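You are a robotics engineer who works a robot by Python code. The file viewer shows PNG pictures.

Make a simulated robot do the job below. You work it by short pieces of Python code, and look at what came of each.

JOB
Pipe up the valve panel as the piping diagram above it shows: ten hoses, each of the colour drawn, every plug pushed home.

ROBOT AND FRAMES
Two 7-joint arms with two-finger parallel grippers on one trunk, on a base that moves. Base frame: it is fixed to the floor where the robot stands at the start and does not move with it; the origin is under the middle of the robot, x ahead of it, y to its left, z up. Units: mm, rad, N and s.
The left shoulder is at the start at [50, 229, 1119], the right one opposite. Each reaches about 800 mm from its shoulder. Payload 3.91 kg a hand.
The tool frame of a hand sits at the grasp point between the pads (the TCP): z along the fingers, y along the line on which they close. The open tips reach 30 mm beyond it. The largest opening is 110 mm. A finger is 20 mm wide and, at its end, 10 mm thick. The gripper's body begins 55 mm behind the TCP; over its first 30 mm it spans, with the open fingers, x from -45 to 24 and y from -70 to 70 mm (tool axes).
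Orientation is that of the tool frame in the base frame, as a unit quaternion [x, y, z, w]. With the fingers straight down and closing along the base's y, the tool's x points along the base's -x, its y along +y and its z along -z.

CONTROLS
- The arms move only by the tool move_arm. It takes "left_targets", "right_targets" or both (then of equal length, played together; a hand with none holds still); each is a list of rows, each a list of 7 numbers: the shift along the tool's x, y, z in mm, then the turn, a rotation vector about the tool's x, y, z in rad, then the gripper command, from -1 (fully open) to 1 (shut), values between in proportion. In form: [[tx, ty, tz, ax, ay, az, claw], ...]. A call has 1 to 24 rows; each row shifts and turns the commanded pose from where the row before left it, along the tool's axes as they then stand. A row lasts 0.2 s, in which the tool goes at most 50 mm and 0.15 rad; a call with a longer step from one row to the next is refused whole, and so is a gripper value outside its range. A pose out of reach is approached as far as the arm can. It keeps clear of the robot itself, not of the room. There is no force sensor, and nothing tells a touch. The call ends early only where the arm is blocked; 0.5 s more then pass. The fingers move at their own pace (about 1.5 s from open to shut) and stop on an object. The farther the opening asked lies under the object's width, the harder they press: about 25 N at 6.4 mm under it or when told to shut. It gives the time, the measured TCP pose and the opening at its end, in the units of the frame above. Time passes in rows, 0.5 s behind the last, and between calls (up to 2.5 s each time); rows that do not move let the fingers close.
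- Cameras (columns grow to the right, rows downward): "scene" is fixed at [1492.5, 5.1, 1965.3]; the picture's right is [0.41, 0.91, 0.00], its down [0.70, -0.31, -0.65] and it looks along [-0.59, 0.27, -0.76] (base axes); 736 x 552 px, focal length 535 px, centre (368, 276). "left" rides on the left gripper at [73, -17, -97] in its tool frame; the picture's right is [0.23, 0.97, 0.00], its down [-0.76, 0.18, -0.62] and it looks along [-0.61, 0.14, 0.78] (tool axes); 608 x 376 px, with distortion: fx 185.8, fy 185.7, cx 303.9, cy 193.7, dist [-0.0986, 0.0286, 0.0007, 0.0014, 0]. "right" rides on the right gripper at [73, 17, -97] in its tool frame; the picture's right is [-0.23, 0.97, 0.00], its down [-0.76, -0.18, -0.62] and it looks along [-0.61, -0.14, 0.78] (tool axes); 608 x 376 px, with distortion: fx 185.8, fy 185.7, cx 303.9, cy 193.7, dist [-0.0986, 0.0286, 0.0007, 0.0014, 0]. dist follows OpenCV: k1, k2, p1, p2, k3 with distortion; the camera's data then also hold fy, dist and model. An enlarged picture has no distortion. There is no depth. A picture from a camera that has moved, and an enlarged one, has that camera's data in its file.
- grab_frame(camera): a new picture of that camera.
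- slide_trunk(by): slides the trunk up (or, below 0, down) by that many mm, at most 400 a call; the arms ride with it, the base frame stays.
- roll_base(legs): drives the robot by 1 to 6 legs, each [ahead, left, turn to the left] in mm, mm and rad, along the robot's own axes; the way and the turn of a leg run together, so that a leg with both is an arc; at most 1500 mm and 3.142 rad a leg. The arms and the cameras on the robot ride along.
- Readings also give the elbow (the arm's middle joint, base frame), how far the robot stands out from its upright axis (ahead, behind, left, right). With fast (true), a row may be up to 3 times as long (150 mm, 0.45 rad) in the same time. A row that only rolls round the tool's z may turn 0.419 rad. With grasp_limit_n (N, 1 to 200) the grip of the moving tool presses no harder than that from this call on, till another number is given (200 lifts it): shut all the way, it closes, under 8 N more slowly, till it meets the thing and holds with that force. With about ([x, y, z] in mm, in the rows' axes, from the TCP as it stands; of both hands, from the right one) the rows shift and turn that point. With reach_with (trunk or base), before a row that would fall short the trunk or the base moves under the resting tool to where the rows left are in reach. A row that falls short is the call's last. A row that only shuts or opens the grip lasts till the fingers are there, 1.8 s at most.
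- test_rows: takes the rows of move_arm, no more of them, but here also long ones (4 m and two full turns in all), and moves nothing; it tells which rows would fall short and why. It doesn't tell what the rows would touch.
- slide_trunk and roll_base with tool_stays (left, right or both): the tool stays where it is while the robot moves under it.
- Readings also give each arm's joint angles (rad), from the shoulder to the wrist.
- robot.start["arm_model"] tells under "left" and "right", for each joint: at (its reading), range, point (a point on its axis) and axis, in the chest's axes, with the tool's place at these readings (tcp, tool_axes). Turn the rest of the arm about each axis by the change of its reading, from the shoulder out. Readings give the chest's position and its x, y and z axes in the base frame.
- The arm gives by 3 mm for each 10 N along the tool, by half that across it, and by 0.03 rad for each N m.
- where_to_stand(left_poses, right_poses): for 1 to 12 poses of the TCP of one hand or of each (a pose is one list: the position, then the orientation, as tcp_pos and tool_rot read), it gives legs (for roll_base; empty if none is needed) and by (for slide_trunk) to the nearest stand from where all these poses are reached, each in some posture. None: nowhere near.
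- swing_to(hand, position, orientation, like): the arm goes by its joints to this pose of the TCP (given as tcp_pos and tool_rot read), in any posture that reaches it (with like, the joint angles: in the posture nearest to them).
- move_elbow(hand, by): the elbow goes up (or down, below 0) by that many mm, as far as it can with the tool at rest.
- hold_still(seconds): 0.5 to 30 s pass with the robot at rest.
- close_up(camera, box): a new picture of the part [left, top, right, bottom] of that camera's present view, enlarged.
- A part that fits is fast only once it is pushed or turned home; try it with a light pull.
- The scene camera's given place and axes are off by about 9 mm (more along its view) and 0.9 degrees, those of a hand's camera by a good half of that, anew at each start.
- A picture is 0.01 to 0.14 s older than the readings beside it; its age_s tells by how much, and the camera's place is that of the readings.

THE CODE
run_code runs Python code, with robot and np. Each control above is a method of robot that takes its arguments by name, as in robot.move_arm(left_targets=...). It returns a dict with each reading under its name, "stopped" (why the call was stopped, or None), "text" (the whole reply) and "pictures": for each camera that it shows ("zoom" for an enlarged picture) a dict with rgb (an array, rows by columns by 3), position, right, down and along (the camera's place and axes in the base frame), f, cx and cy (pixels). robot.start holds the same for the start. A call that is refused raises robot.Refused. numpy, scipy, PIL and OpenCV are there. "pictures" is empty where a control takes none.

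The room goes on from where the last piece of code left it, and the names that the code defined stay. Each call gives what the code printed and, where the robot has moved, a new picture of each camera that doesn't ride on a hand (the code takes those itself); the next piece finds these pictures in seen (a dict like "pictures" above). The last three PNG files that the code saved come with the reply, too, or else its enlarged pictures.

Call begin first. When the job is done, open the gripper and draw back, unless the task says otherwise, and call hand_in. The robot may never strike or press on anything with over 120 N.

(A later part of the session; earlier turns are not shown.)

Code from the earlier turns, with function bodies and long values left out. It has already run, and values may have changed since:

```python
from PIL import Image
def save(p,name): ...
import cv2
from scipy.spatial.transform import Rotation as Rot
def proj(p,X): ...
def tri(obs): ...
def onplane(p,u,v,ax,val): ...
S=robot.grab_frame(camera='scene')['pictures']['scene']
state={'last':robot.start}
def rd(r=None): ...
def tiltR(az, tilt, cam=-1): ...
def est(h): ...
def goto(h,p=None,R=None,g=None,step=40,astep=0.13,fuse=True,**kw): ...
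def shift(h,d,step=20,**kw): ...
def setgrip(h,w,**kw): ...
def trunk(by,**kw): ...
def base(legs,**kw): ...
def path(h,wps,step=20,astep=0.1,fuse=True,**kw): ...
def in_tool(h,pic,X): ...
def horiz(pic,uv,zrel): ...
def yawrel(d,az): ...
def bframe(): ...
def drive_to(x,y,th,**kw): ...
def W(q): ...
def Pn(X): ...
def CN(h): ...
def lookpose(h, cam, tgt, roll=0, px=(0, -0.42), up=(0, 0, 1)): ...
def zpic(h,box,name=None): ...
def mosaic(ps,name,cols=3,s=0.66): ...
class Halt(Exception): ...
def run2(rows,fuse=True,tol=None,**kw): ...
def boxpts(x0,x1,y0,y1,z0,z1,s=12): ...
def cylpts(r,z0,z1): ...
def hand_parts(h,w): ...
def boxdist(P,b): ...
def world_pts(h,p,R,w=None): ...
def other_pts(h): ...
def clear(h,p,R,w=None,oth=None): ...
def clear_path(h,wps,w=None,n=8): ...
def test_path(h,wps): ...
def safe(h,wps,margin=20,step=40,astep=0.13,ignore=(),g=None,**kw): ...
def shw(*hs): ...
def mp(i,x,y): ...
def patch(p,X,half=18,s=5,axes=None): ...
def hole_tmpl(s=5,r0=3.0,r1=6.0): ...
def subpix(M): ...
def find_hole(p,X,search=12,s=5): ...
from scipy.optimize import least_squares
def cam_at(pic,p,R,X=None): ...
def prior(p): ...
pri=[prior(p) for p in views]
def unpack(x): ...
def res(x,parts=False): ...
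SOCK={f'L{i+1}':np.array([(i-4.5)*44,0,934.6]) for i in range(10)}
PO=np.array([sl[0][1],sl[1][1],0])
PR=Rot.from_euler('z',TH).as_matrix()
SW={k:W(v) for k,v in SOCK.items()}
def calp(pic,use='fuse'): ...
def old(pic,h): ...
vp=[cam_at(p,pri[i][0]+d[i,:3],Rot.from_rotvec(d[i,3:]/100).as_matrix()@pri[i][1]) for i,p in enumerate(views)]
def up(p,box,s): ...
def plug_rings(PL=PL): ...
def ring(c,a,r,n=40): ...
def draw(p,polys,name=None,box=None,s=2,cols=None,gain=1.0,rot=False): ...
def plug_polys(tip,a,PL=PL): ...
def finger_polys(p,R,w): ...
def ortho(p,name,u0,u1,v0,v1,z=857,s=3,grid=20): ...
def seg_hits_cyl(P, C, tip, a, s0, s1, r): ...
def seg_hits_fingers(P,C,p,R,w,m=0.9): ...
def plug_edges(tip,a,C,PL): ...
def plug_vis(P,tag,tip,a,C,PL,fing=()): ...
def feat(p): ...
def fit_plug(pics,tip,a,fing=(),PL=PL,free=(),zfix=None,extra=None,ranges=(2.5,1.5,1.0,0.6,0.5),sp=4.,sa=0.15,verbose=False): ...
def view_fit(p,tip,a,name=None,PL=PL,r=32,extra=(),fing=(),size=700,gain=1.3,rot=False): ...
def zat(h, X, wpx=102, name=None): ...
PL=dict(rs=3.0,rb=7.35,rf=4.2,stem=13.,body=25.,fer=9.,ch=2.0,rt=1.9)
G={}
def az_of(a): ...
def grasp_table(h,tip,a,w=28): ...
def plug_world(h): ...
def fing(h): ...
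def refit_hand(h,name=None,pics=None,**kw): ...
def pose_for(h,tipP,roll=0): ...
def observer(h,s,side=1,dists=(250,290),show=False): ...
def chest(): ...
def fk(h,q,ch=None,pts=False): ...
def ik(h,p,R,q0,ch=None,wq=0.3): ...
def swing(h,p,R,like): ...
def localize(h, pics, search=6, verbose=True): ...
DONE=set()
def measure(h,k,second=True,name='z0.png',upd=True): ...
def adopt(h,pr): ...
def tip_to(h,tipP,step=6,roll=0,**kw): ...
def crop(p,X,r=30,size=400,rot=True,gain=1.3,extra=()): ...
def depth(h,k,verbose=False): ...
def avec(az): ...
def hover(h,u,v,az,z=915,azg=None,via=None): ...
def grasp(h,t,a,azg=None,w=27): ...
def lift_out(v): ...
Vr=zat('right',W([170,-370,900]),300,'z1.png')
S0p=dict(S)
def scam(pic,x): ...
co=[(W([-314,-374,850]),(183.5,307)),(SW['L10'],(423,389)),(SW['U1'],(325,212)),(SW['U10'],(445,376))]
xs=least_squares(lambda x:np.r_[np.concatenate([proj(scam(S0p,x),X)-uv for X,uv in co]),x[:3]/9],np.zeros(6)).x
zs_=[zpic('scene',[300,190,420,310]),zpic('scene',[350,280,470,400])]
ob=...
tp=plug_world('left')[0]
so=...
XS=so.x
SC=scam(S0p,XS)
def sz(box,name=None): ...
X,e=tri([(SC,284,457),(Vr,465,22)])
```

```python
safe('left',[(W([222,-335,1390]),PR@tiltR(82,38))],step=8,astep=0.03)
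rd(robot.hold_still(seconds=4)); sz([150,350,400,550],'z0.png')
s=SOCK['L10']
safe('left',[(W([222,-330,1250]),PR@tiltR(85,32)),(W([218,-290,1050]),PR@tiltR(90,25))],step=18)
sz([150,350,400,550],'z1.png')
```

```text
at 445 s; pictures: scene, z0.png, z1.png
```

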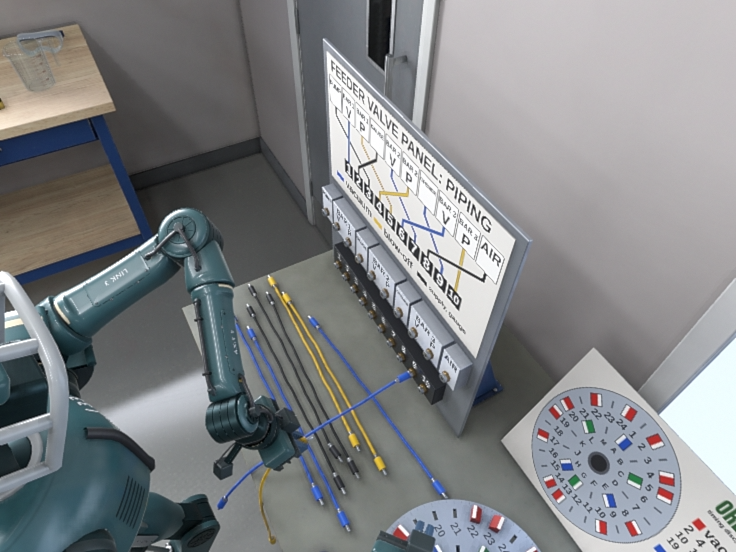

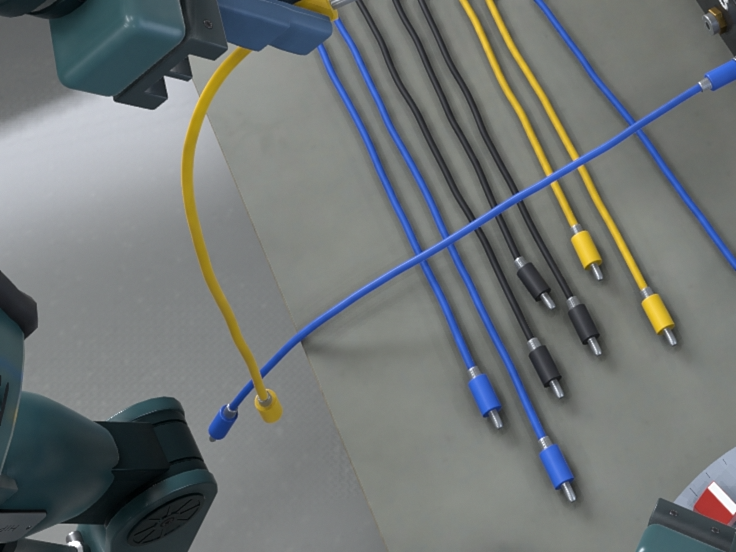

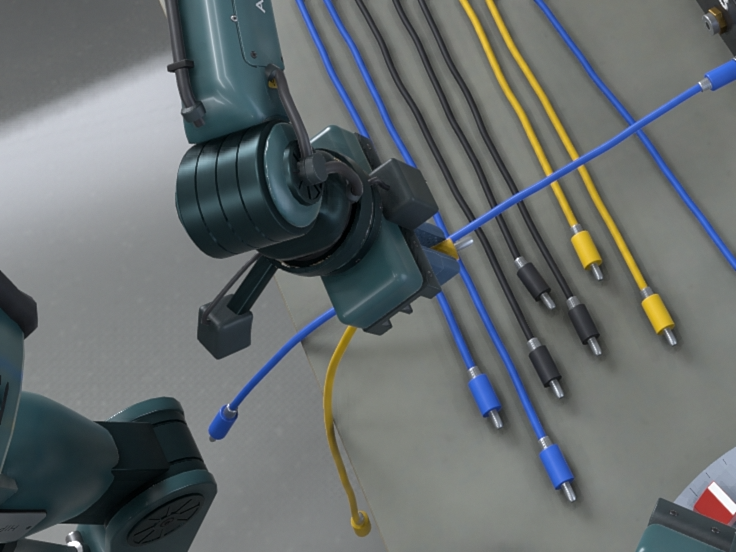

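```python
def approach(k,h='left'):
    s=SOCK[k]
    safe(h,[pose_for(h,s+[3,-150,30]),pose_for(h,s+[0,-22,0])],step=18,margin=15)
def watch(k,h='right',side=1,du=250,dv=-140,dz=100,roll=0):
    s=SOCK[k];safe(h,lookpose(h,s+[side*du,dv,dz],s+[0,-10,0],roll,px=(0,-0.62)),margin=25)
def align(k,h='left',second=True,roll=0):
    s=SOCK[k]
    e,ax,pics,pr=measure(h,k,second,name=None);adopt(h,pr);g1=G[h]
    if abs(e[0])>6 or abs(e[2])>6: raise Halt('far off')
    tip_to(h,s+[0,-4,0],roll=roll)
    e,ax,pics,pr=measure(h,k,second);adopt(h,pr)
    return e
approach('L10');watch('L10');e=align('L10')
```

```text
left loc ['L7', 'L8'] dp [-0.97, 0.18, 0.71] da [0.0, 0.0009, -0.0004] res px 0.09
right loc ['L8', 'L10', 'L8', 'L10'] dp [-1.7, 0.52, 0.1] da [0.0003, -0.0016, -0.0008] res px 0.09
tip-socket [-2.15, -21.55, 1.17] axis [0.013, 1.0, 0.018] in tool [-22.4, -0.44, 38.98] [-0.912, -0.01, 0.411] [51, 65] [0.12, 0.17]
left loc ['L7', 'L8'] dp [1.14, -0.85, 0.66] da [-0.0, 0.0008, 0.0003] res px 0.07
right loc ['L10', 'L10'] dp [-0.22, -0.13, 0.37] da [0.0, 0.0002, 0.0001] res px 0.13
tip-socket [0.83, -4.23, 0.17] axis [-0.006, 1.0, -0.003] in tool [-22.78, -0.17, 39.68] [-0.91, -0.004, 0.414] [49, 62] [0.15, 0.19]
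at 454 s; pictures: scene, z0.png
```

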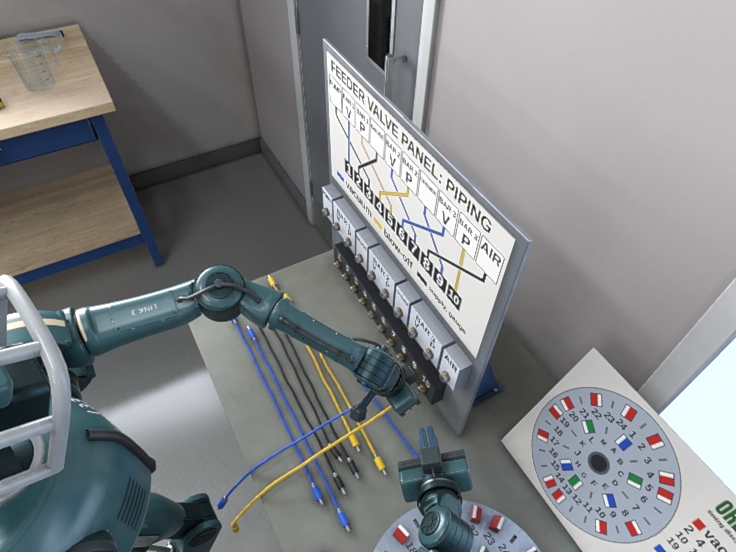

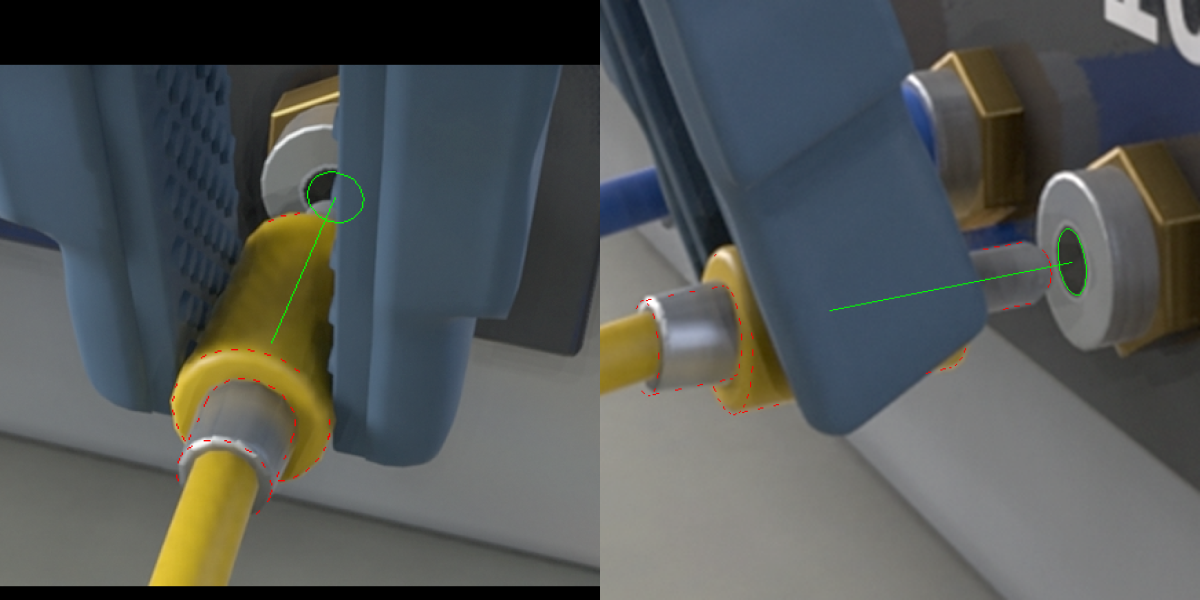

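```python
def push(k,h='left',roll=0,full=19):
    s=SOCK[k]
    tip_to(h,s+[0,-2,0],step=2,roll=roll);tip_to(h,s+[0,5,0],step=2,roll=roll)
    d1,d0,pic=depth(h,k)
    if d1<1.8: raise Halt('not entered')
    tip_to(h,s+[0,full,0],step=2,roll=roll);rd(robot.hold_still(seconds=0.5))
    d1,d0,pic=depth(h,k)
    return d1
def pull_release(k,h='left',roll=0,w=27):
    s=SOCK[k]
    tip_to(h,s+[0,10.5,0],step=3,roll=roll);d1,d0,pic=depth(h,k)
    if d1<12.2: raise Halt('came out')
    tip_to(h,s+[0,16,0],step=3,roll=roll);tip_to(h,s+[0,13.2,0],step=3,roll=roll)
    setgrip(h,w);DONE.add(k)
    p,R=est(h);goto(h,p-R[:,2]*32+PR@[0,-8,0],step=10)
def check(k,h='left',o='right',name='m.png',dv=(-50,-45,45)):
    goto(h,est(h)[0]+PR@np.array(dv,float),step=20)
    X=W(SOCK[k]+[0,-12,0])
    mosaic([crop(zat(o,X,102),X,size=400),crop(zat(h,X,102),X,size=400)],name,2,1)
d=push('L10')
if d>12.5: pull_release('L10');check('L10')
```

```text
by hand [-0.57, 4.02, -0.86] by plug [-0.09, 2.84, 0.05] [0.006, 1.0, 0.005] [0.13] n 1 w 12.9
  by hand [-1.59, 15.08, -1.43] by plug [-0.85, 13.33, -0.0] [0.01, 1.0, 0.006] [0.12] n 1 w 12.9
  by hand [1.26, 11.72, 0.23] by plug [0.82, 11.51, 0.15] [-0.012, 1.0, -0.0] [0.09] n 1 w 12.9
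Traceback (most recent call last):
  File "code84", line 22, in <module>
    if d>12.5: pull_release('L10');check('L10')
               ~~~~~~~~~~~~^^^^^^^
  File "code84", line 13, in pull_release
    if d1<12.2: raise Halt('came out')
                ^^^^^^^^^^^^^^^^^^^^^^
Halt: came out
at 460 s; pictures: scene, 567_zoom.png, 569_zoom.png, 570_zoom.png
```

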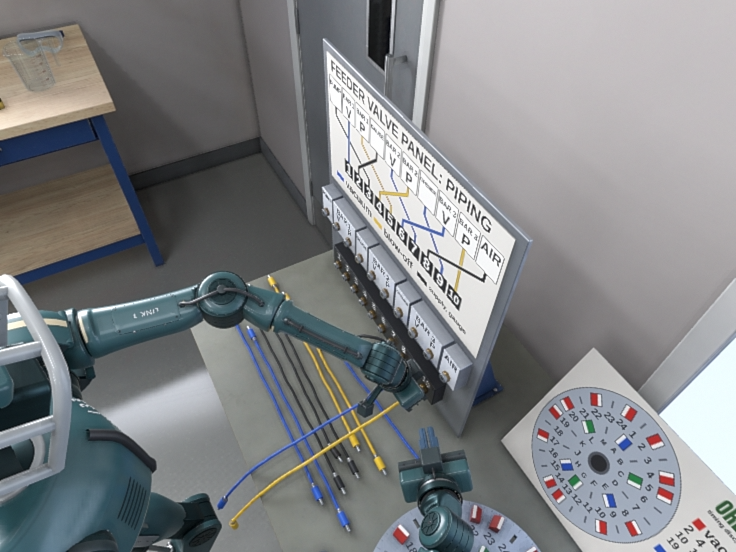

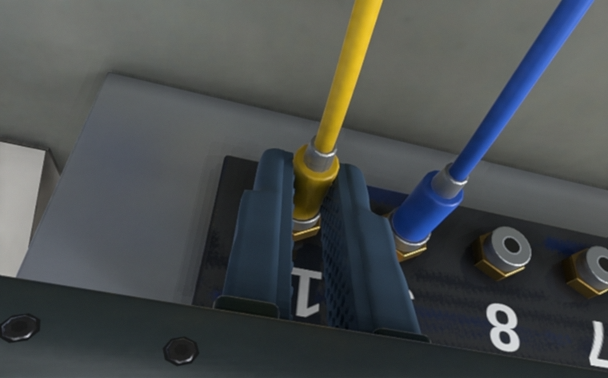

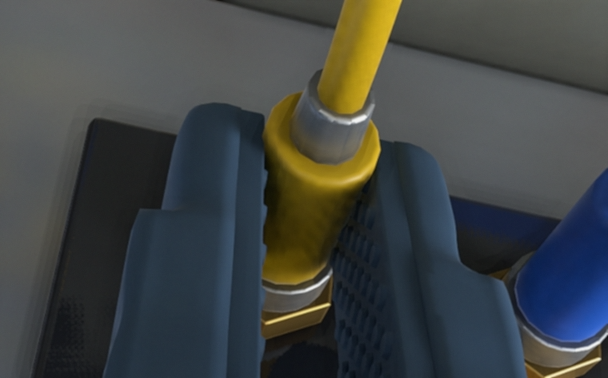

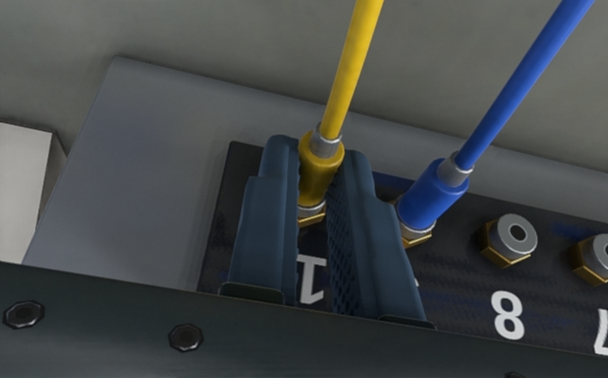

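```python
def inview(p,X,m=12):
    P=np.array([X+PR@[a,0,b] for a in(-m,m) for b in(-m,m)]);H,Wd=p['rgb'].shape[:2]
    if ((P-p['position'])@p['along']).min()<30: return False
    uv=proj(p,P);return bool((uv[:,0]>1).all() and(uv[:,0]<Wd-2).all() and(uv[:,1]>1).all() and(uv[:,1]<H-2).all())
def stack(q,half,s=4):
    X=W(q);out=[]
    for p,pr_ in zip(vp,pri):
        d=p['position']-X
        if inview(p,X,half) and -(d@PR[:,1])/np.linalg.norm(d)>0.6 and not seg_hits_fingers(np.array([X+PR@[a,0,b] for a in(-half,0,half) for b in(-half,0,half)]),p['position'],*pr_,110,m=3).any():
            im=patch(p,X,half,s).astype(np.float32).mean(2);out.append((im-im.mean())/im.std())
    return out
for name,q in(('num',[-22,0,965]),('lab',[28,0,1105])):
    sc=[]
    for v in np.arange(10,20,0.25):
        st=stack([q[0],v,q[2]],9);sc.append((np.mean(st,0).std(),v,len(st)))
    print(name,max(sc))
def orthoface(v,u0,u1,z0,z1,s=2):
    us=np.arange(u0,u1,1/s);zs=np.arange(z1,z0,-1/s);U,Zz=np.meshgrid(us,zs);P=PO+np.stack([U,np.full_like(U,v),Zz],-1).reshape(-1,3)@PR.T
    st=[]
    for p in vp:
        uv=proj(p,P).reshape(*U.shape,2).astype(np.float32);im=cv2.remap(p['rgb'].astype(np.float32),uv[...,0],uv[...,1],cv2.INTER_LINEAR,borderMode=cv2.BORDER_CONSTANT,borderValue=(np.nan,)*3);st.append(im)
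    return np.nan_to_num(np.nanmedian(st,0)).astype(np.uint8)
Image.fromarray(orthoface(14,-300,300,900,1140)).save('m.png')
```

```text
num (np.float32(0.9967227), np.float64(12.5), 20)
lab (np.float32(0.9533045), np.float64(12.25), 21)
at 460 s; pictures: m.png
```

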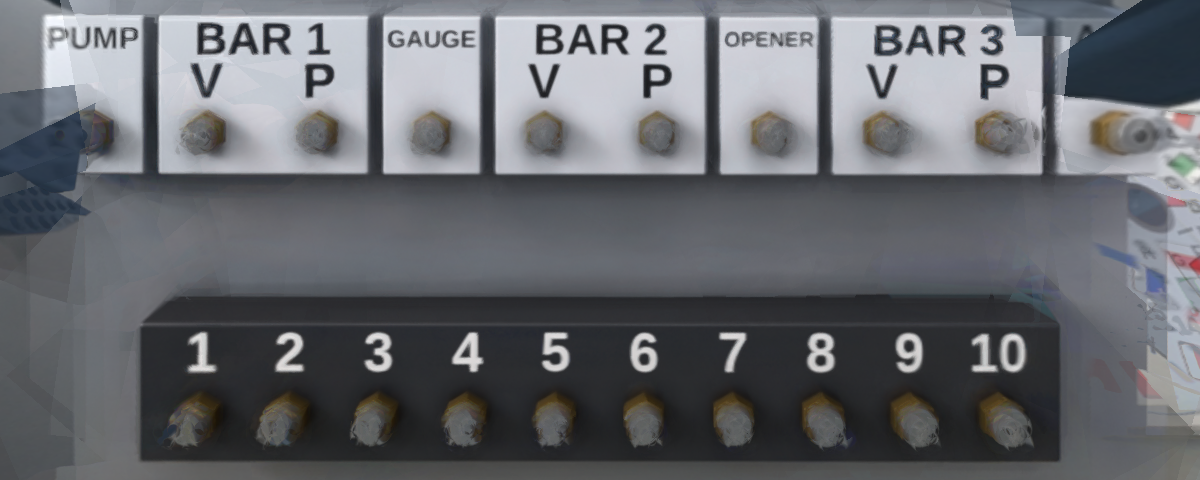

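```python
LM={}
for n,q,half in [(f'n{i+1}',[(i-4.5)*44,12.4,963.5],11) for i in range(10)]+[(f'l{j}',[(j-5.5)*56,12.4,1099.5],10) for j in(2,3,5,6,8,9)]+[('gauge',[-84,12.4,1120],10),('open',[84,12.4,1120],10)]+[(f'c{i}',[u,12.4,1057],7) for i,u in enumerate((-224,-112,-56,56,112))][:0]:
    st=stack(q,half)
    if len(st)>=2: LM[n]=(W(q),half,np.median(st,0).astype(np.float32))
print({k:1 for k in LM}.keys())
def find_lm(p,n,search):
    X,half,T=LM[n];s=4
    if not inview(p,X,half*0.8): return None
    im=patch(p,X,half+search,s).astype(np.float32).mean(2)
    M=cv2.matchTemplate(im,T,cv2.TM_CCOEFF_NORMED);i,j,sc=subpix(M)
    return proj(p,X+PR[:,0]*(i/s-search)+np.array([0,0,-1.])*(j/s-search)),sc
def localize(h,pics,search=6,verbose=True,sp=3.):
    p0,R0=est(h);ob=[];f=[fing(k) for k in('left','right')]
    for i,p in enumerate(pics):
        for k,X in SW.items():
            if k in DONE: continue
            if (X-p['position'])@p['along']<30 or np.linalg.norm(X-p['position'])>520: continue
            if not inview(p,X,3) or any(seg_hits_fingers(ring(X,PR[:,1],5.0,8),p['position'],*g).any() for g in f): continue
            r=find_hole(p,X,search)
            if r and r[1]>0.86: ob.append((i,k,r[0],X))
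        for k,(X,half,T) in LM.items():
            if np.linalg.norm(X-p['position'])>520: continue
            r=find_lm(p,k,search)
            if r and r[1]>0.9: ob.append((i,k,r[0],X))
    def po(x): return p0+x[:3],Rot.from_rotvec(x[3:]/100).as_matrix()@R0
    def rs(x):
        p,R=po(x);c=[cam_at(q,p,R) for q in pics]
        return np.r_[np.concatenate([(proj(c[i],X)-uv)/(0.3*max(1,pics[i]['f']/600)) for i,k,uv,X in ob]) if ob else [],x[:3]/sp,x[3:]/0.4]
    s=least_squares(rs,least_squares(rs,np.zeros(6),loss='soft_l1').x,loss='cauchy',f_scale=2)
    p,R=po(s.x);names=sorted({o[1] for o in ob})
    if verbose: print(h,'loc',' '.join(names),'dp',np.round(PR.T@s.x[:3],2).tolist(),'da',np.round(s.x[3:]/100,4).tolist(),'res',np.round(np.abs(s.fun[:-6]).max()*0.3,2) if ob else None)
    return [cam_at(q,p,R) for q in pics],p,R,len(names)
def depth(h,k,verbose=False,second=True,name=None):
    s=SOCK[k];t,a=plug_world(h);o='right' if h=='left' else 'left';side=-1 if s[0]>-100 else 1
    pk,p,R,n=localize(h,[zat(h,t-a*26,102),zat(h,W(s+[side*25,0,0]),290)],search=9,verbose=verbose,sp=5)
    fg=[(p,R,state['last'][h+'_width'])];t,a=p+R@G[h]['tip'],R@G[h]['a'];d0=Pn(t)-s
    def ex(t,a): return np.r_[(Pn(t)-s)[[0,2]]/0.15,(PR.T@a)[[0,2]]/0.02]
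    t2,a2,inf=fit_plug([pk[0]],t,a,fing=fg,extra=ex,PL=PL,ranges=(1.5,1.0,0.6,0.5));d1=(Pn(t2)-s)[1];d2=None;n2=0
    if second:
        po,p2,R2,n2=localize(o,[zat(o,W(s+[0,-12,12]),102)],verbose=verbose)
        t3,a3,inf3=fit_plug(po,t2,a2,fing=fg,extra=ex,PL=PL,ranges=(2.5,1.5,1.0,0.6,0.5));d2=round(float((Pn(t3)-s)[1]),2)
        if name: mosaic([view_fit(pk[0],t2,a2,PL=PL,fing=fg,size=400,rot=True),view_fit(po[0],t3,a3,PL=PL,fing=fg,size=400,rot=True)],name,2,1)
    print('  depth by hand',np.round(d0,1).tolist(),'by plug',round(d1,2),'side',d2,'n',n,n2,'w',state['last'][h+'_width'])
    return (d1 if d2 is None or n>=3 else d2),d0[1],pk[0]
depth('left','L10',True,name='m.png');
```

```text
dict_keys(['n1', 'n2', 'n3', 'n4', 'n5', 'n6', 'n7', 'n8', 'n9', 'n10', 'l2', 'l3', 'l5', 'l6', 'l8', 'l9', 'gauge', 'open'])
left loc L6 L7 L8 n6 n7 n8 dp [-0.36, 3.62, -0.83] da [0.0026, -0.0035, 0.0055] res 0.17
right loc L5 L6 L7 n10 dp [-1.12, 0.6, -1.08] da [0.0002, -0.0007, -0.0027] res 0.08
  depth by hand [-0.5, 14.2, -0.7] by plug 13.14 side 13.27 n 6 4 w 12.9
at 460 s; pictures: m.png
```

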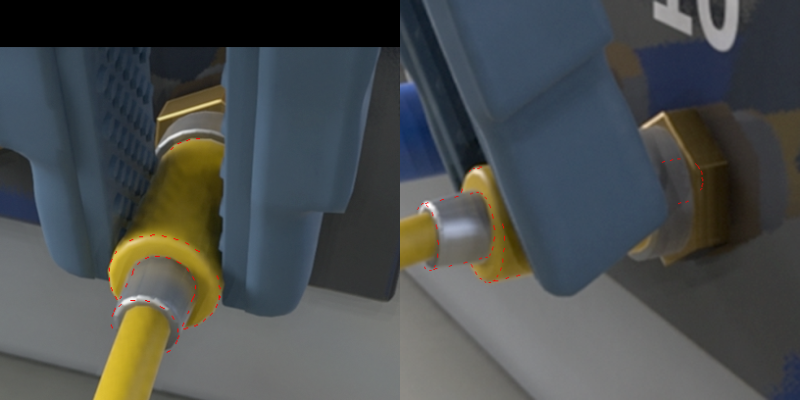

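```python
def release(k,h='left',roll=0,w=27):
    s=SOCK[k]
    tip_to(h,s+[0,15.5,0],step=3,roll=roll);tip_to(h,s+[0,13.4,0],step=3,roll=roll)
    setgrip(h,w);DONE.add(k)
    p,R=est(h);goto(h,p-R[:,2]*32+PR@[0,-8,0],step=10)
def pull(k,h='left',roll=0,second=True):
    tip_to(h,SOCK[k]+[0,10.5,0],step=3,roll=roll);d1,d0,pic=depth(h,k,second=second)
    if d1<12.3: raise Halt('came out')
release('L10');check('L10',name='c.png')
safe('right',[(W([400,-180,1140]),PR@tiltR(130,45))],margin=25)
t,a,inf,im=hover('left',-311,-201,180,via=[(W([-100,-200,1040]),PR@tiltR(120,22))])
im2=grasp('left',t,a)
mosaic([im,im2],'m.png',2,1)
```

```text
on table [-311.4 -200.6  857.3] -179.7 [99] [0.09]
width 12.7 plug in tool [-23.    0.2  38.2] [-0.905, 0.001, 0.424]
in tool [-28.99, 0.5, 43.56] [-0.949, -0.012, 0.315] [33] [0.08]
at 475 s; pictures: scene, c.png, m.png
```

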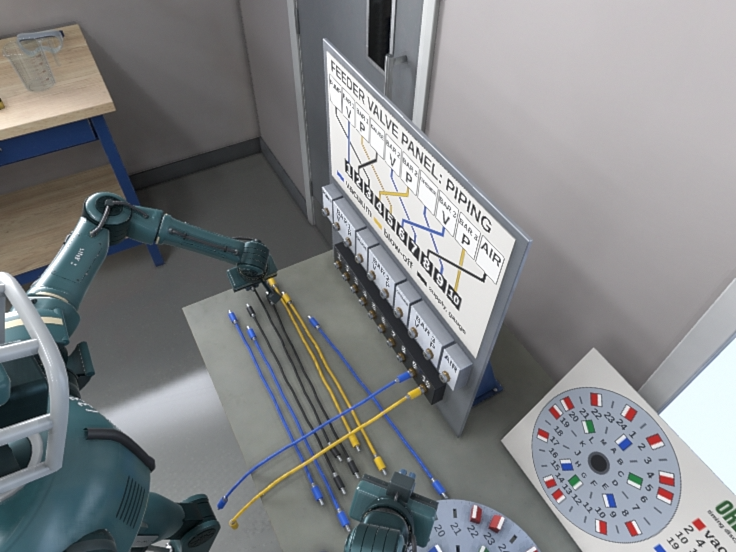

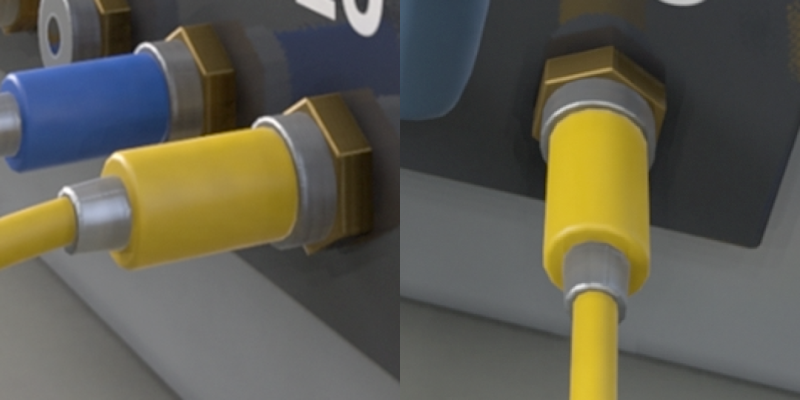

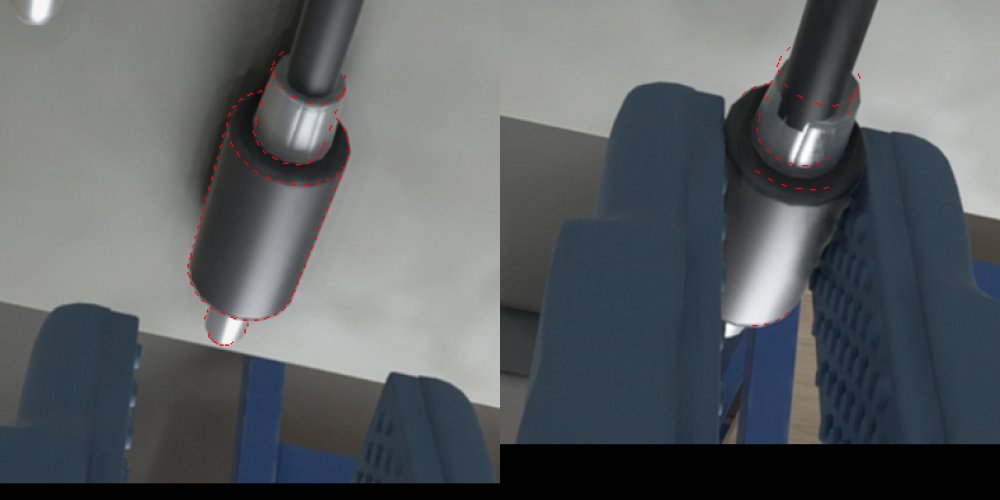

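```python
G0=dict(tip=np.array([-21.9,-0.15,39.5]),a=np.array([-0.907,0,0.421]))
def refit0(h):
    G[h]=dict(G0);V,gt,ga=refit_hand(h,ranges=(0.9,0.7,0.5,0.5),sp=0.35,sa=0.01)
    if np.linalg.norm(gt-G0['tip'])<3: G[h]=dict(tip=gt,a=ga)
    return view_fit(V,*plug_world(h),PL=PL,fing=[fing(h)],size=400)
def grasp(h,t,a,azg=None,w=27):
    if azg is not None:
        c=t-a*26;a=avec(azg);t=c+a*26
    grasp_table(h,t,a,w)
    if not 12<state['last'][h+'_width']<14.2: raise Halt('width')
    shift(h,[0,0,25],step=12);rd(robot.hold_still(seconds=0.5))
    return refit0(h)
save(dict(rgb=refit0('left')),'m.png')
def bring(k,v):
    s=SOCK[k];lift_out(v)
    safe('left',(W([-260,-345,1420]),PR@tiltR(90,52)),step=12,astep=0.05)
    rd(robot.hold_still(seconds=3))
    safe('left',[(W([-260,-340,1280]),PR@tiltR(90,45)),(W([-240,-300,1080]),PR@tiltR(90,25))],step=20)
    safe('left',[(W([s[0]-45,-290,1030]),PR@tiltR(90,25))],step=14)
    safe('left',[(W([s[0]-8,-230,1000]),PR@tiltR(90,25))],step=8)
    rd(robot.hold_still(seconds=1))
bring('L8',-200)
approach('L8');watch('L8');e=align('L8')
```

```text
in tool [-22.49, 0.08, 38.3] [-0.911, 0.004, 0.412] [34] [0.19]
left loc L5 L6 dp [-0.22, 0.02, 0.44] da [0.0001, -0.0006, 0.0004] res 0.05
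right loc L6 L7 L8 n10 n4 n5 n6 n7 n8 n9 dp [0.22, 1.21, -1.53] da [-0.0064, -0.0009, -0.0008] res 0.25
tip-socket [0.58, -19.4, -0.14] axis [0.018, 1.0, -0.003] in tool [-24.15, -0.65, 39.38] [-0.91, -0.016, 0.415] [45, 48] [0.17, 0.11]
left loc L5 L6 dp [-0.45, -0.23, -0.2] da [0.0001, -0.0019, 0.0011] res 0.12
right loc L8 n10 n6 n7 n8 n9 dp [0.02, 1.54, -1.87] da [-0.0059, -0.0001, 0.0004] res 0.22
tip-socket [-0.47, -4.23, -0.07] axis [-0.004, 1.0, 0.001] in tool [-24.2, -0.62, 39.26] [-0.91, -0.013, 0.414] [44, 55] [0.18, 0.18]
at 510 s; pictures: scene, m.png, z0.png
```

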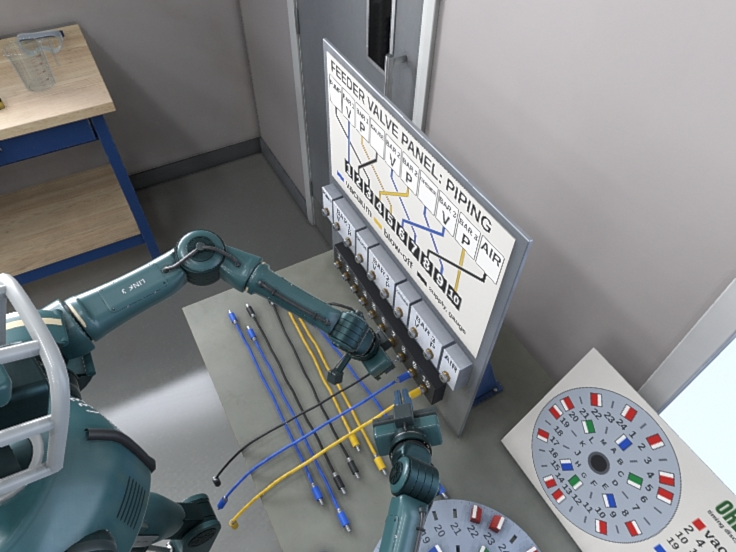

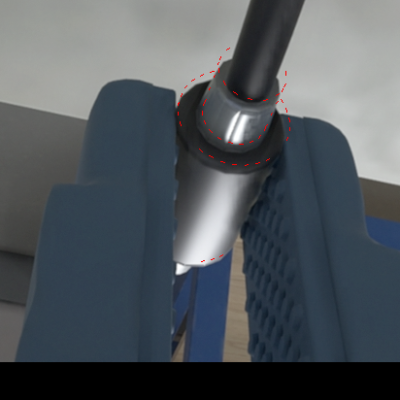

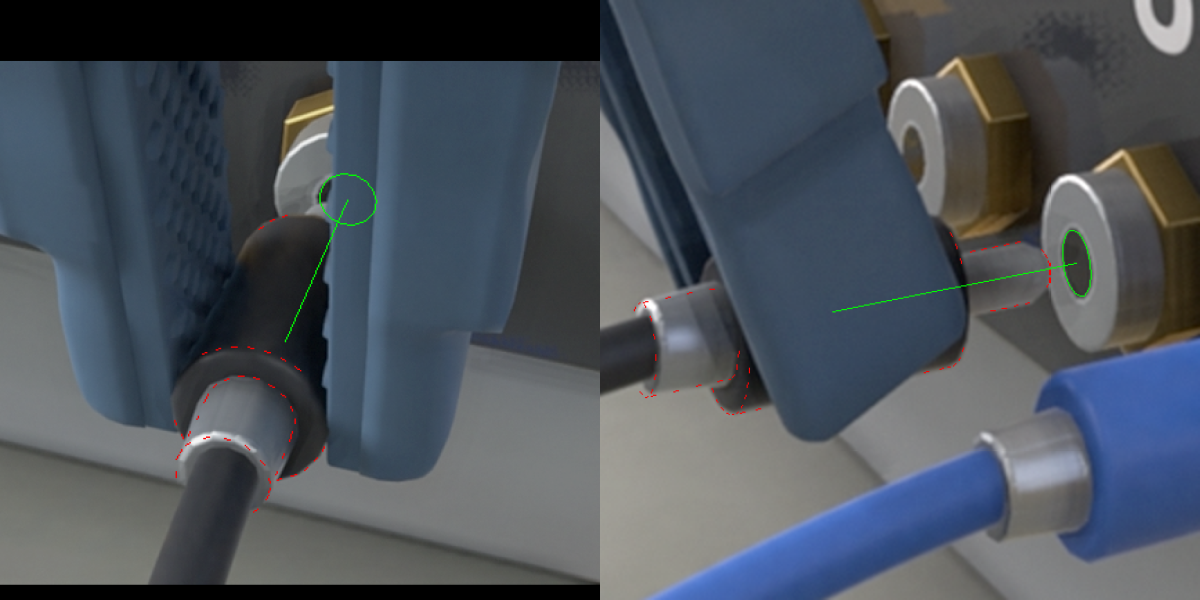

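```python
def finish(k):
    d=push(k)
    if d<12.5: raise Halt('not home')
    pull(k);release(k);check(k,name='c.png')
def pick(u,v,az=180,azg=None):
    safe('right',[(W([400,-180,1140]),PR@tiltR(130,45))],margin=25)
    t,a,inf,im=hover('left',u,v,az,azg=azg,via=[(W([min(u+80,Pn(est('left')[0])[0]),min(v,-150),1040]),PR@tiltR(125,22))])
    if inf['mad'][0]>0.16 or inf['n'][0]<70:
        save(dict(rgb=im),'m.png');raise Halt('poor fit')
    im2=grasp('left',t,a,azg)
    mosaic([cv2.resize(im,(400,400)),im2],'m.png',2,1)
finish('L8')
print('b4',Pn(onplane(SC,310,315,2,857)),Pn(onplane(SC,319,326,2,857)))
```

```text
depth by hand [0.5, 3.4, 0.5] by plug 4.46 side 4.36 n 6 4 w 12.7
  depth by hand [0.4, 12.9, 0.3] by plug 12.94 side 12.47 n 8 5 w 12.7
  depth by hand [0.4, 12.9, 0.3] by plug 13.91 side 13.03 n 7 4 w 12.7
b4 [-140.8 -101.6  857. ] [-99.8 -96.2 857. ]
at 521 s; pictures: scene, c.png
```

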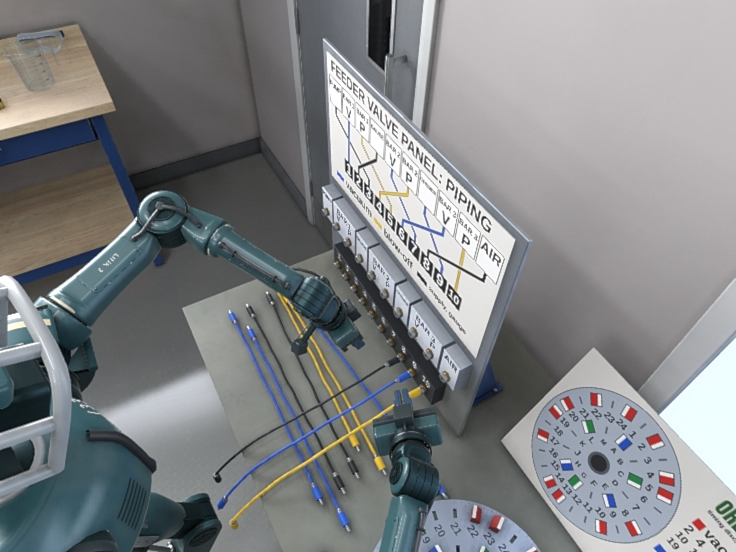

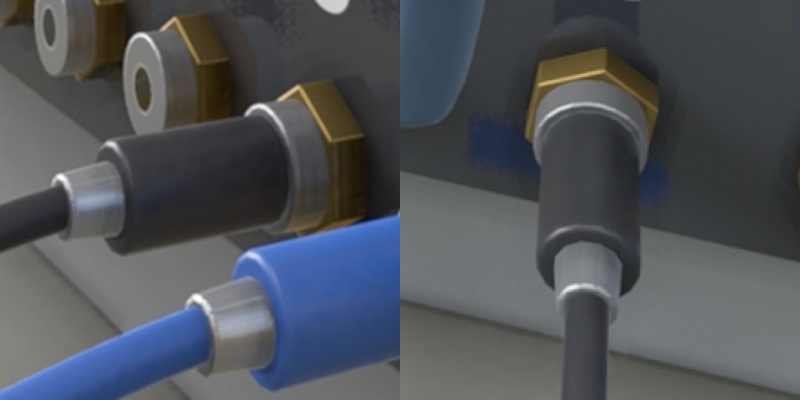

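```python
safe('right',[(W([400,-180,1140]),PR@tiltR(130,45))],margin=25)
t,a,inf,im=hover('left',-141,-101.6,187.5,azg=185,via=[(W([-60,-150,1040]),PR@tiltR(125,22))])
Va=zat('left',t-a*26,200);o_=ortho(Va,None,-190,-60,-160,-50,z=855,s=4,grid=10)
Image.fromarray(np.hstack([cv2.resize(im,(440,440)),o_[:440]])).save('m.png')
```

```text
on table [-140.7 -103.7  857.2] -172.3 [101] [0.1]
at 527 s; pictures: scene, m.png
```

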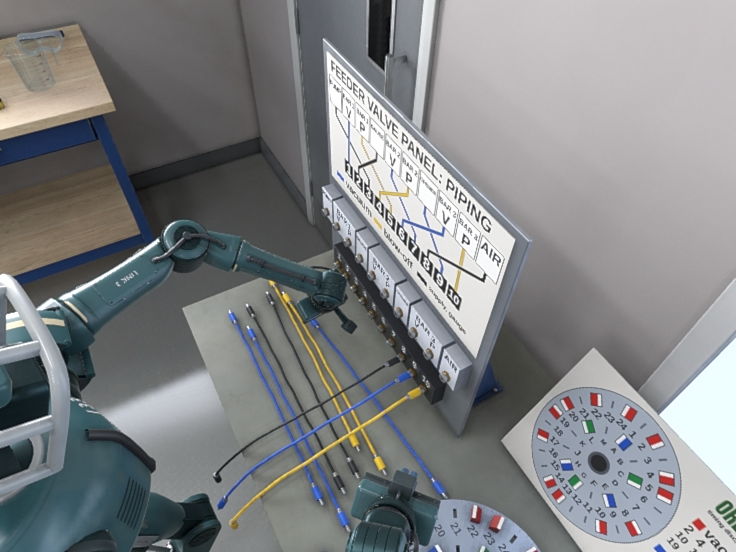

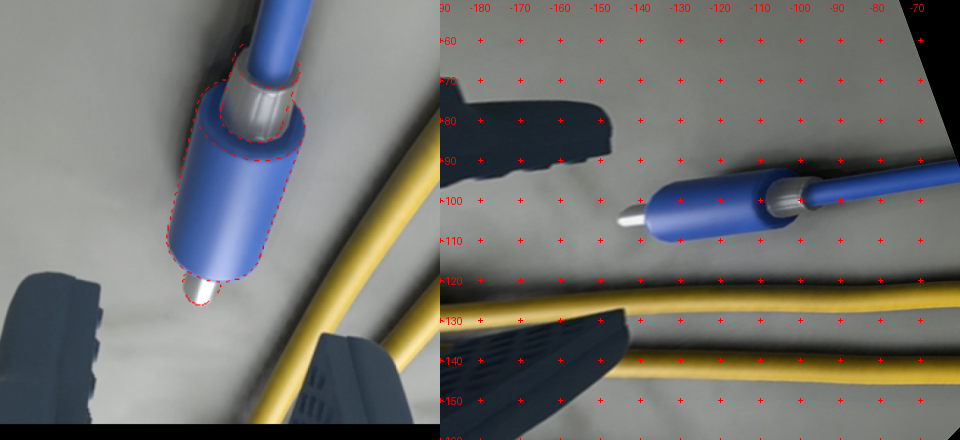

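```python
im2=grasp('left',t+PR@[0,0.5,0],a,azg=187,w=21); save(dict(rgb=im2),'m.png')
bring('L7',-110)
approach('L7');watch('L7');e=align('L7')
```

```text
width 12.8 plug in tool [-23.    0.1  38.2] [-0.906, 0.0, 0.423]
in tool [-22.09, -0.09, 39.59] [-0.906, 0.004, 0.424] [37] [0.21]
left loc L4 L5 dp [-0.04, 0.95, 0.38] da [0.0001, -0.0004, -0.0001] res 0.03
right loc L5 L6 L7 n10 n3 n4 n5 n6 n7 n8 n9 dp [0.0, 1.85, -0.19] da [-0.0005, -0.0012, 0.0014] res 0.31
tip-socket [1.38, -20.24, 1.32] axis [0.026, 1.0, -0.003] in tool [-23.28, -1.26, 39.73] [-0.904, -0.021, 0.427] [41, 45] [0.19, 0.27]
left loc L4 L5 dp [-0.63, -0.1, -0.11] da [0.0001, -0.0009, 0.0005] res 0.06
right loc L7 n10 n5 n6 n7 n8 n9 dp [0.32, 1.86, -0.03] da [-0.0017, -0.0011, 0.0011] res 0.4
tip-socket [-1.42, -2.83, 0.0] axis [-0.012, 1.0, 0.019] in tool [-24.5, -0.49, 40.18] [-0.912, -0.009, 0.41] [42, 59] [0.13, 0.13]
at 565 s; pictures: scene, m.png, z0.png
```

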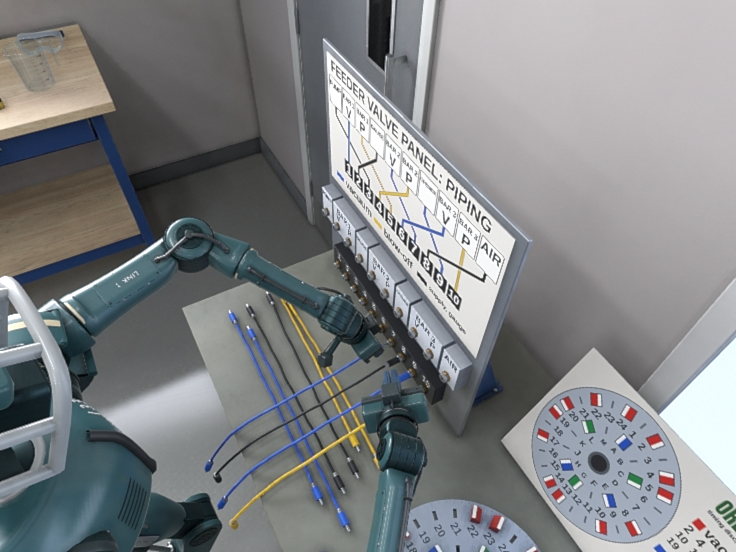

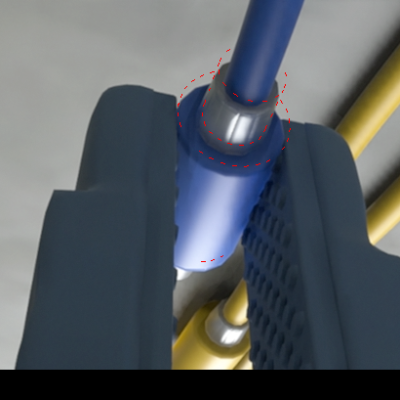

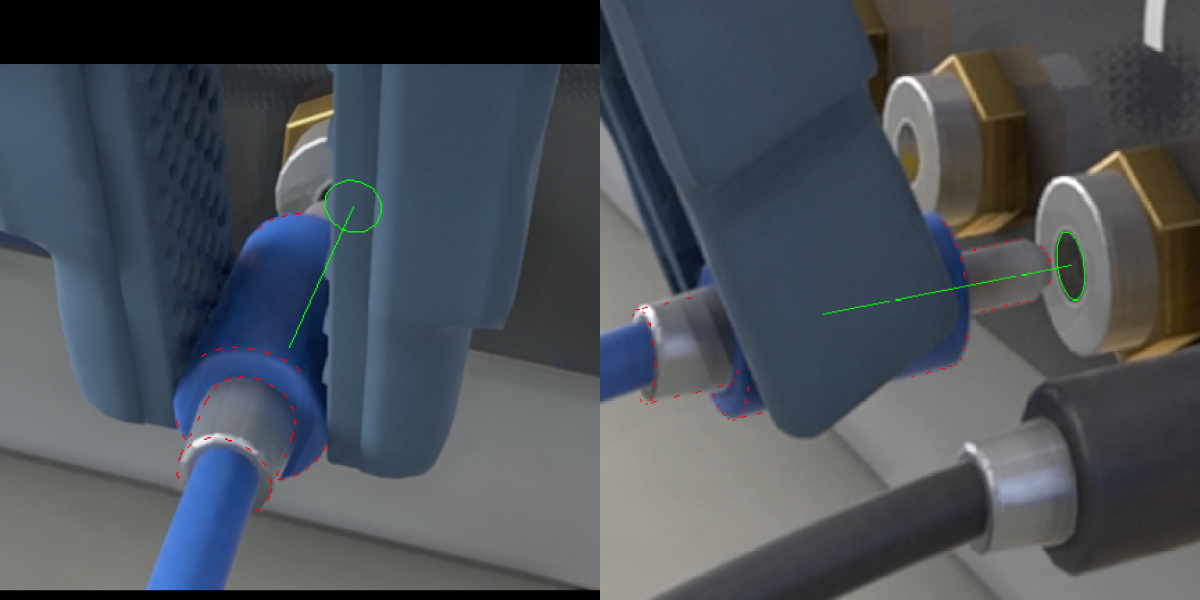

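```python
def support(inf):
    return sum(float((w[v]).sum()) for v,m,n,w,sc,tag in inf['M'])/(0.08+np.mean(inf['mad']))
def refit0(h):
    p,R=est(h);t0=p+R@G0['tip'];a0=R@G0['a'];V=zat(h,t0-a0*22,102);best=None
    def ex(t,a): return [(R.T@(t-a*27-p))[1]/0.25,(R.T@a)[1]/0.015,((t-t0)@np.cross(a0,R[:,1]))/0.3]
    for o in(-1.5,0,1.5,3):
        t,a,inf=fit_plug([V],t0+a0*o,a0,fing=[fing(h)],extra=ex,PL=PL,ranges=(1.0,0.7,0.5,0.5),sp=1.5,sa=0.015)
        if best is None or support(inf)>best[0]:best=(support(inf),t,a,inf)
    _,t,a,inf=best;G[h]=dict(tip=R.T@(t-p),a=R.T@a);print('in tool',G[h]['tip'],np.round(G[h]['a'],3).tolist(),inf['n'],inf['mad'])
    return view_fit(V,t,a,PL=PL,fing=[fing(h)],size=400)
def measure(h,k,second=True,name='z0.png',upd=True):
    o='right' if h=='left' else 'left';s=SOCK[k];t,a=plug_world(h);side=-1 if s[0]>-100 else 1
    pk,p,R,n=localize(h,[zat(h,t-a*22,102),zat(h,W(s+[side*25,0,0]),290)]);pics=[pk[0]];fg=[(p,R,state['last'][h+'_width'])]
    if second:
        po,p2,R2,n2=localize(o,[zat(o,t-a*10+[0,0,8],102)]);pics.append(po[0])
    t,a=p+R@G[h]['tip'],R@G[h]['a']
    def ex(t,a): return [((R.T@(t-a*27-p))[1]+(0.15 if h=='left' else 0))/0.2,(R.T@a)[1]/0.01]
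    t,a,inf=fit_plug(pics,t,a,fing=fg,extra=ex,PL=PL,ranges=(2,1.5,1.0,0.7,0.5,0.5))
    gt,ga=R.T@(t-p),R.T@a
    print('tip-socket',np.round(Pn(t)-s,2).tolist(),'axis',np.round(PR.T@a,3).tolist(),'in tool',np.round(gt,2).tolist(),np.round(ga,3).tolist(),inf['n'],inf['mad'])
    if upd:G[h]=dict(tip=gt,a=ga)
    ex_=[ring(W(s),PR[:,1],3.3),[W(s),W(s+[0,-30,0])]]
    if name: Image.fromarray(np.hstack([view_fit(q,t,a,PL=PL,fing=fg,extra=ex_,r=32,size=450,rot=True) for q in pics])).save(name)
    state['meas']=dict(n=n,mad=inf['mad'])
    return Pn(t)-s,PR.T@a,pics,(p,R)
def align(k,h='left',second=True,roll=0,first=True):
    s=SOCK[k]
    if first:
        e,ax,pics,pr=measure(h,k,second,name=None);adopt(h,pr)
        if abs(e[0])>6 or abs(e[2])>6: raise Halt('far off')
    for i in range(4):
        tip_to(h,s+[0,-4.5+0.3*i,0],roll=roll)
        e,ax,pics,pr=measure(h,k,second);adopt(h,pr)
        if np.hypot(e[0],e[2])<0.8 and max(state['meas']['mad'])<0.25: return e
    raise Halt('not aligned')
align('L7',first=False);finish('L7')
print('b3',Pn(onplane(SC,249,325,2,857)),Pn(onplane(SC,255,338,2,857)))
```

```text
left loc L3 L4 L5 n3 dp [0.12, -0.35, 0.43] da [-0.0011, -0.0009, 0.0003] res 0.14
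right loc L7 n6 n7 n8 dp [-0.21, 2.09, -0.45] da [-0.0002, -0.0004, 0.0016] res 0.16
tip-socket [-0.01, -4.1, 0.22] axis [-0.005, 1.0, 0.001] in tool [-25.14, -0.37, 40.65] [-0.913, -0.005, 0.409] [42, 61] [0.21, 0.17]
  depth by hand [0.2, 4.4, 0.2] by plug 4.71 side 4.15 n 7 4 w 12.8
  depth by hand [0.1, 13.5, 0.1] by plug 12.16 side 12.45 n 8 5 w 12.8
Traceback (most recent call last):
  File "code92", line 37, in <module>
    align('L7',first=False);finish('L7')
                            ~~~~~~^^^^^^
  File "code89", line 4, in finish
    if d<12.5: raise Halt('not home')
               ^^^^^^^^^^^^^^^^^^^^^^
Halt: not home
at 573 s; pictures: scene, z0.png
```

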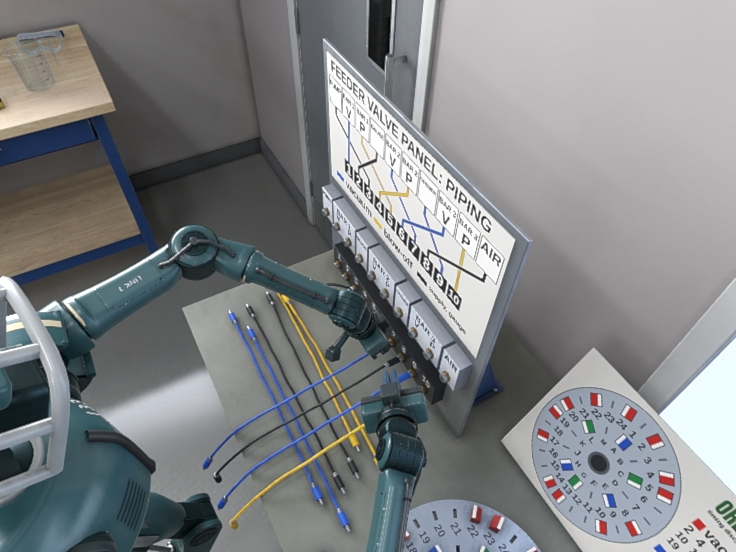

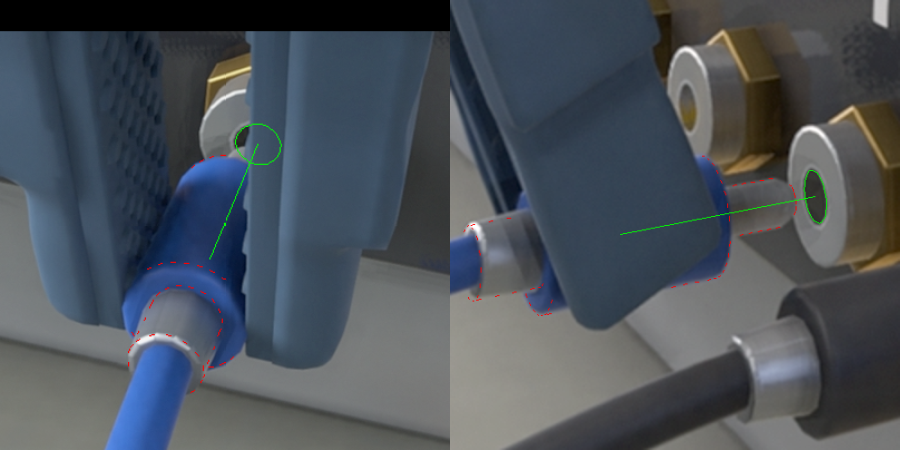

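```python
tip_to('left',SOCK['L7']+[0,21,0],step=1);depth('left','L7',True,name='m.png')
pull('L7');release('L7');check('L7',name='c.png')
def seated(h,k,name=None):
    # depth of a released plug from one camera
    s=SOCK[k];po,p,R,n=localize(h,[zat(h,W(s+[0,-12,5]),102),zat(h,W(s),250)],verbose=False)
    def ex(t,a): return np.r_[(Pn(t)-s)[[0,2]]/0.2,(PR.T@a)[[0,2]]/0.02]
    t,a,inf=fit_plug([po[0]],W(s+[0,13,0]),PR[:,1],fing=[fing('left'),fing('right')],extra=ex,PL=PL,ranges=(1.5,1.0,0.6,0.5))
    print(k,h,'seated',np.round(Pn(t)-s,2).tolist(),inf['n'],inf['mad'],n)
    return view_fit(po[0],t,a,PL=PL,size=400,rot=True)
for k in('L7','L8'):
    for h in('left','right'): seated(h,k)
print('b3',Pn(onplane(SC,249,325,2,857)),Pn(onplane(SC,255,338,2,857)))
```

```text
left loc L4 L5 L6 n3 n4 n5 n8 dp [-0.13, -7.28, 0.41] da [-0.0073, -0.0009, -0.0046] res 0.34
right loc L2 L3 L4 n7 n8 dp [-0.19, 0.3, 1.09] da [0.0004, -0.0015, 0.0004] res 0.07
  depth by hand [0.1, 13.5, 0.1] by plug 12.23 side 12.65 n 7 5 w 12.8
  depth by hand [0.2, 13.4, 0.0] by plug 13.49 side 13.27 n 7 3 w 12.8
L7 left seated [-0.62, 11.28, 3.25] [102] [0.08] 7
L7 right seated [0.05, 12.43, 0.33] [98] [0.11] 14
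L8 left seated [-1.39, 12.35, 2.6] [100] [0.18] 4
L8 right seated [0.02, 12.95, 0.14] [100] [0.12] 14
b3 [-185.  -248.1  857. ] [-142. -249.  857.]
at 581 s; pictures: scene, m.png, c.png
```

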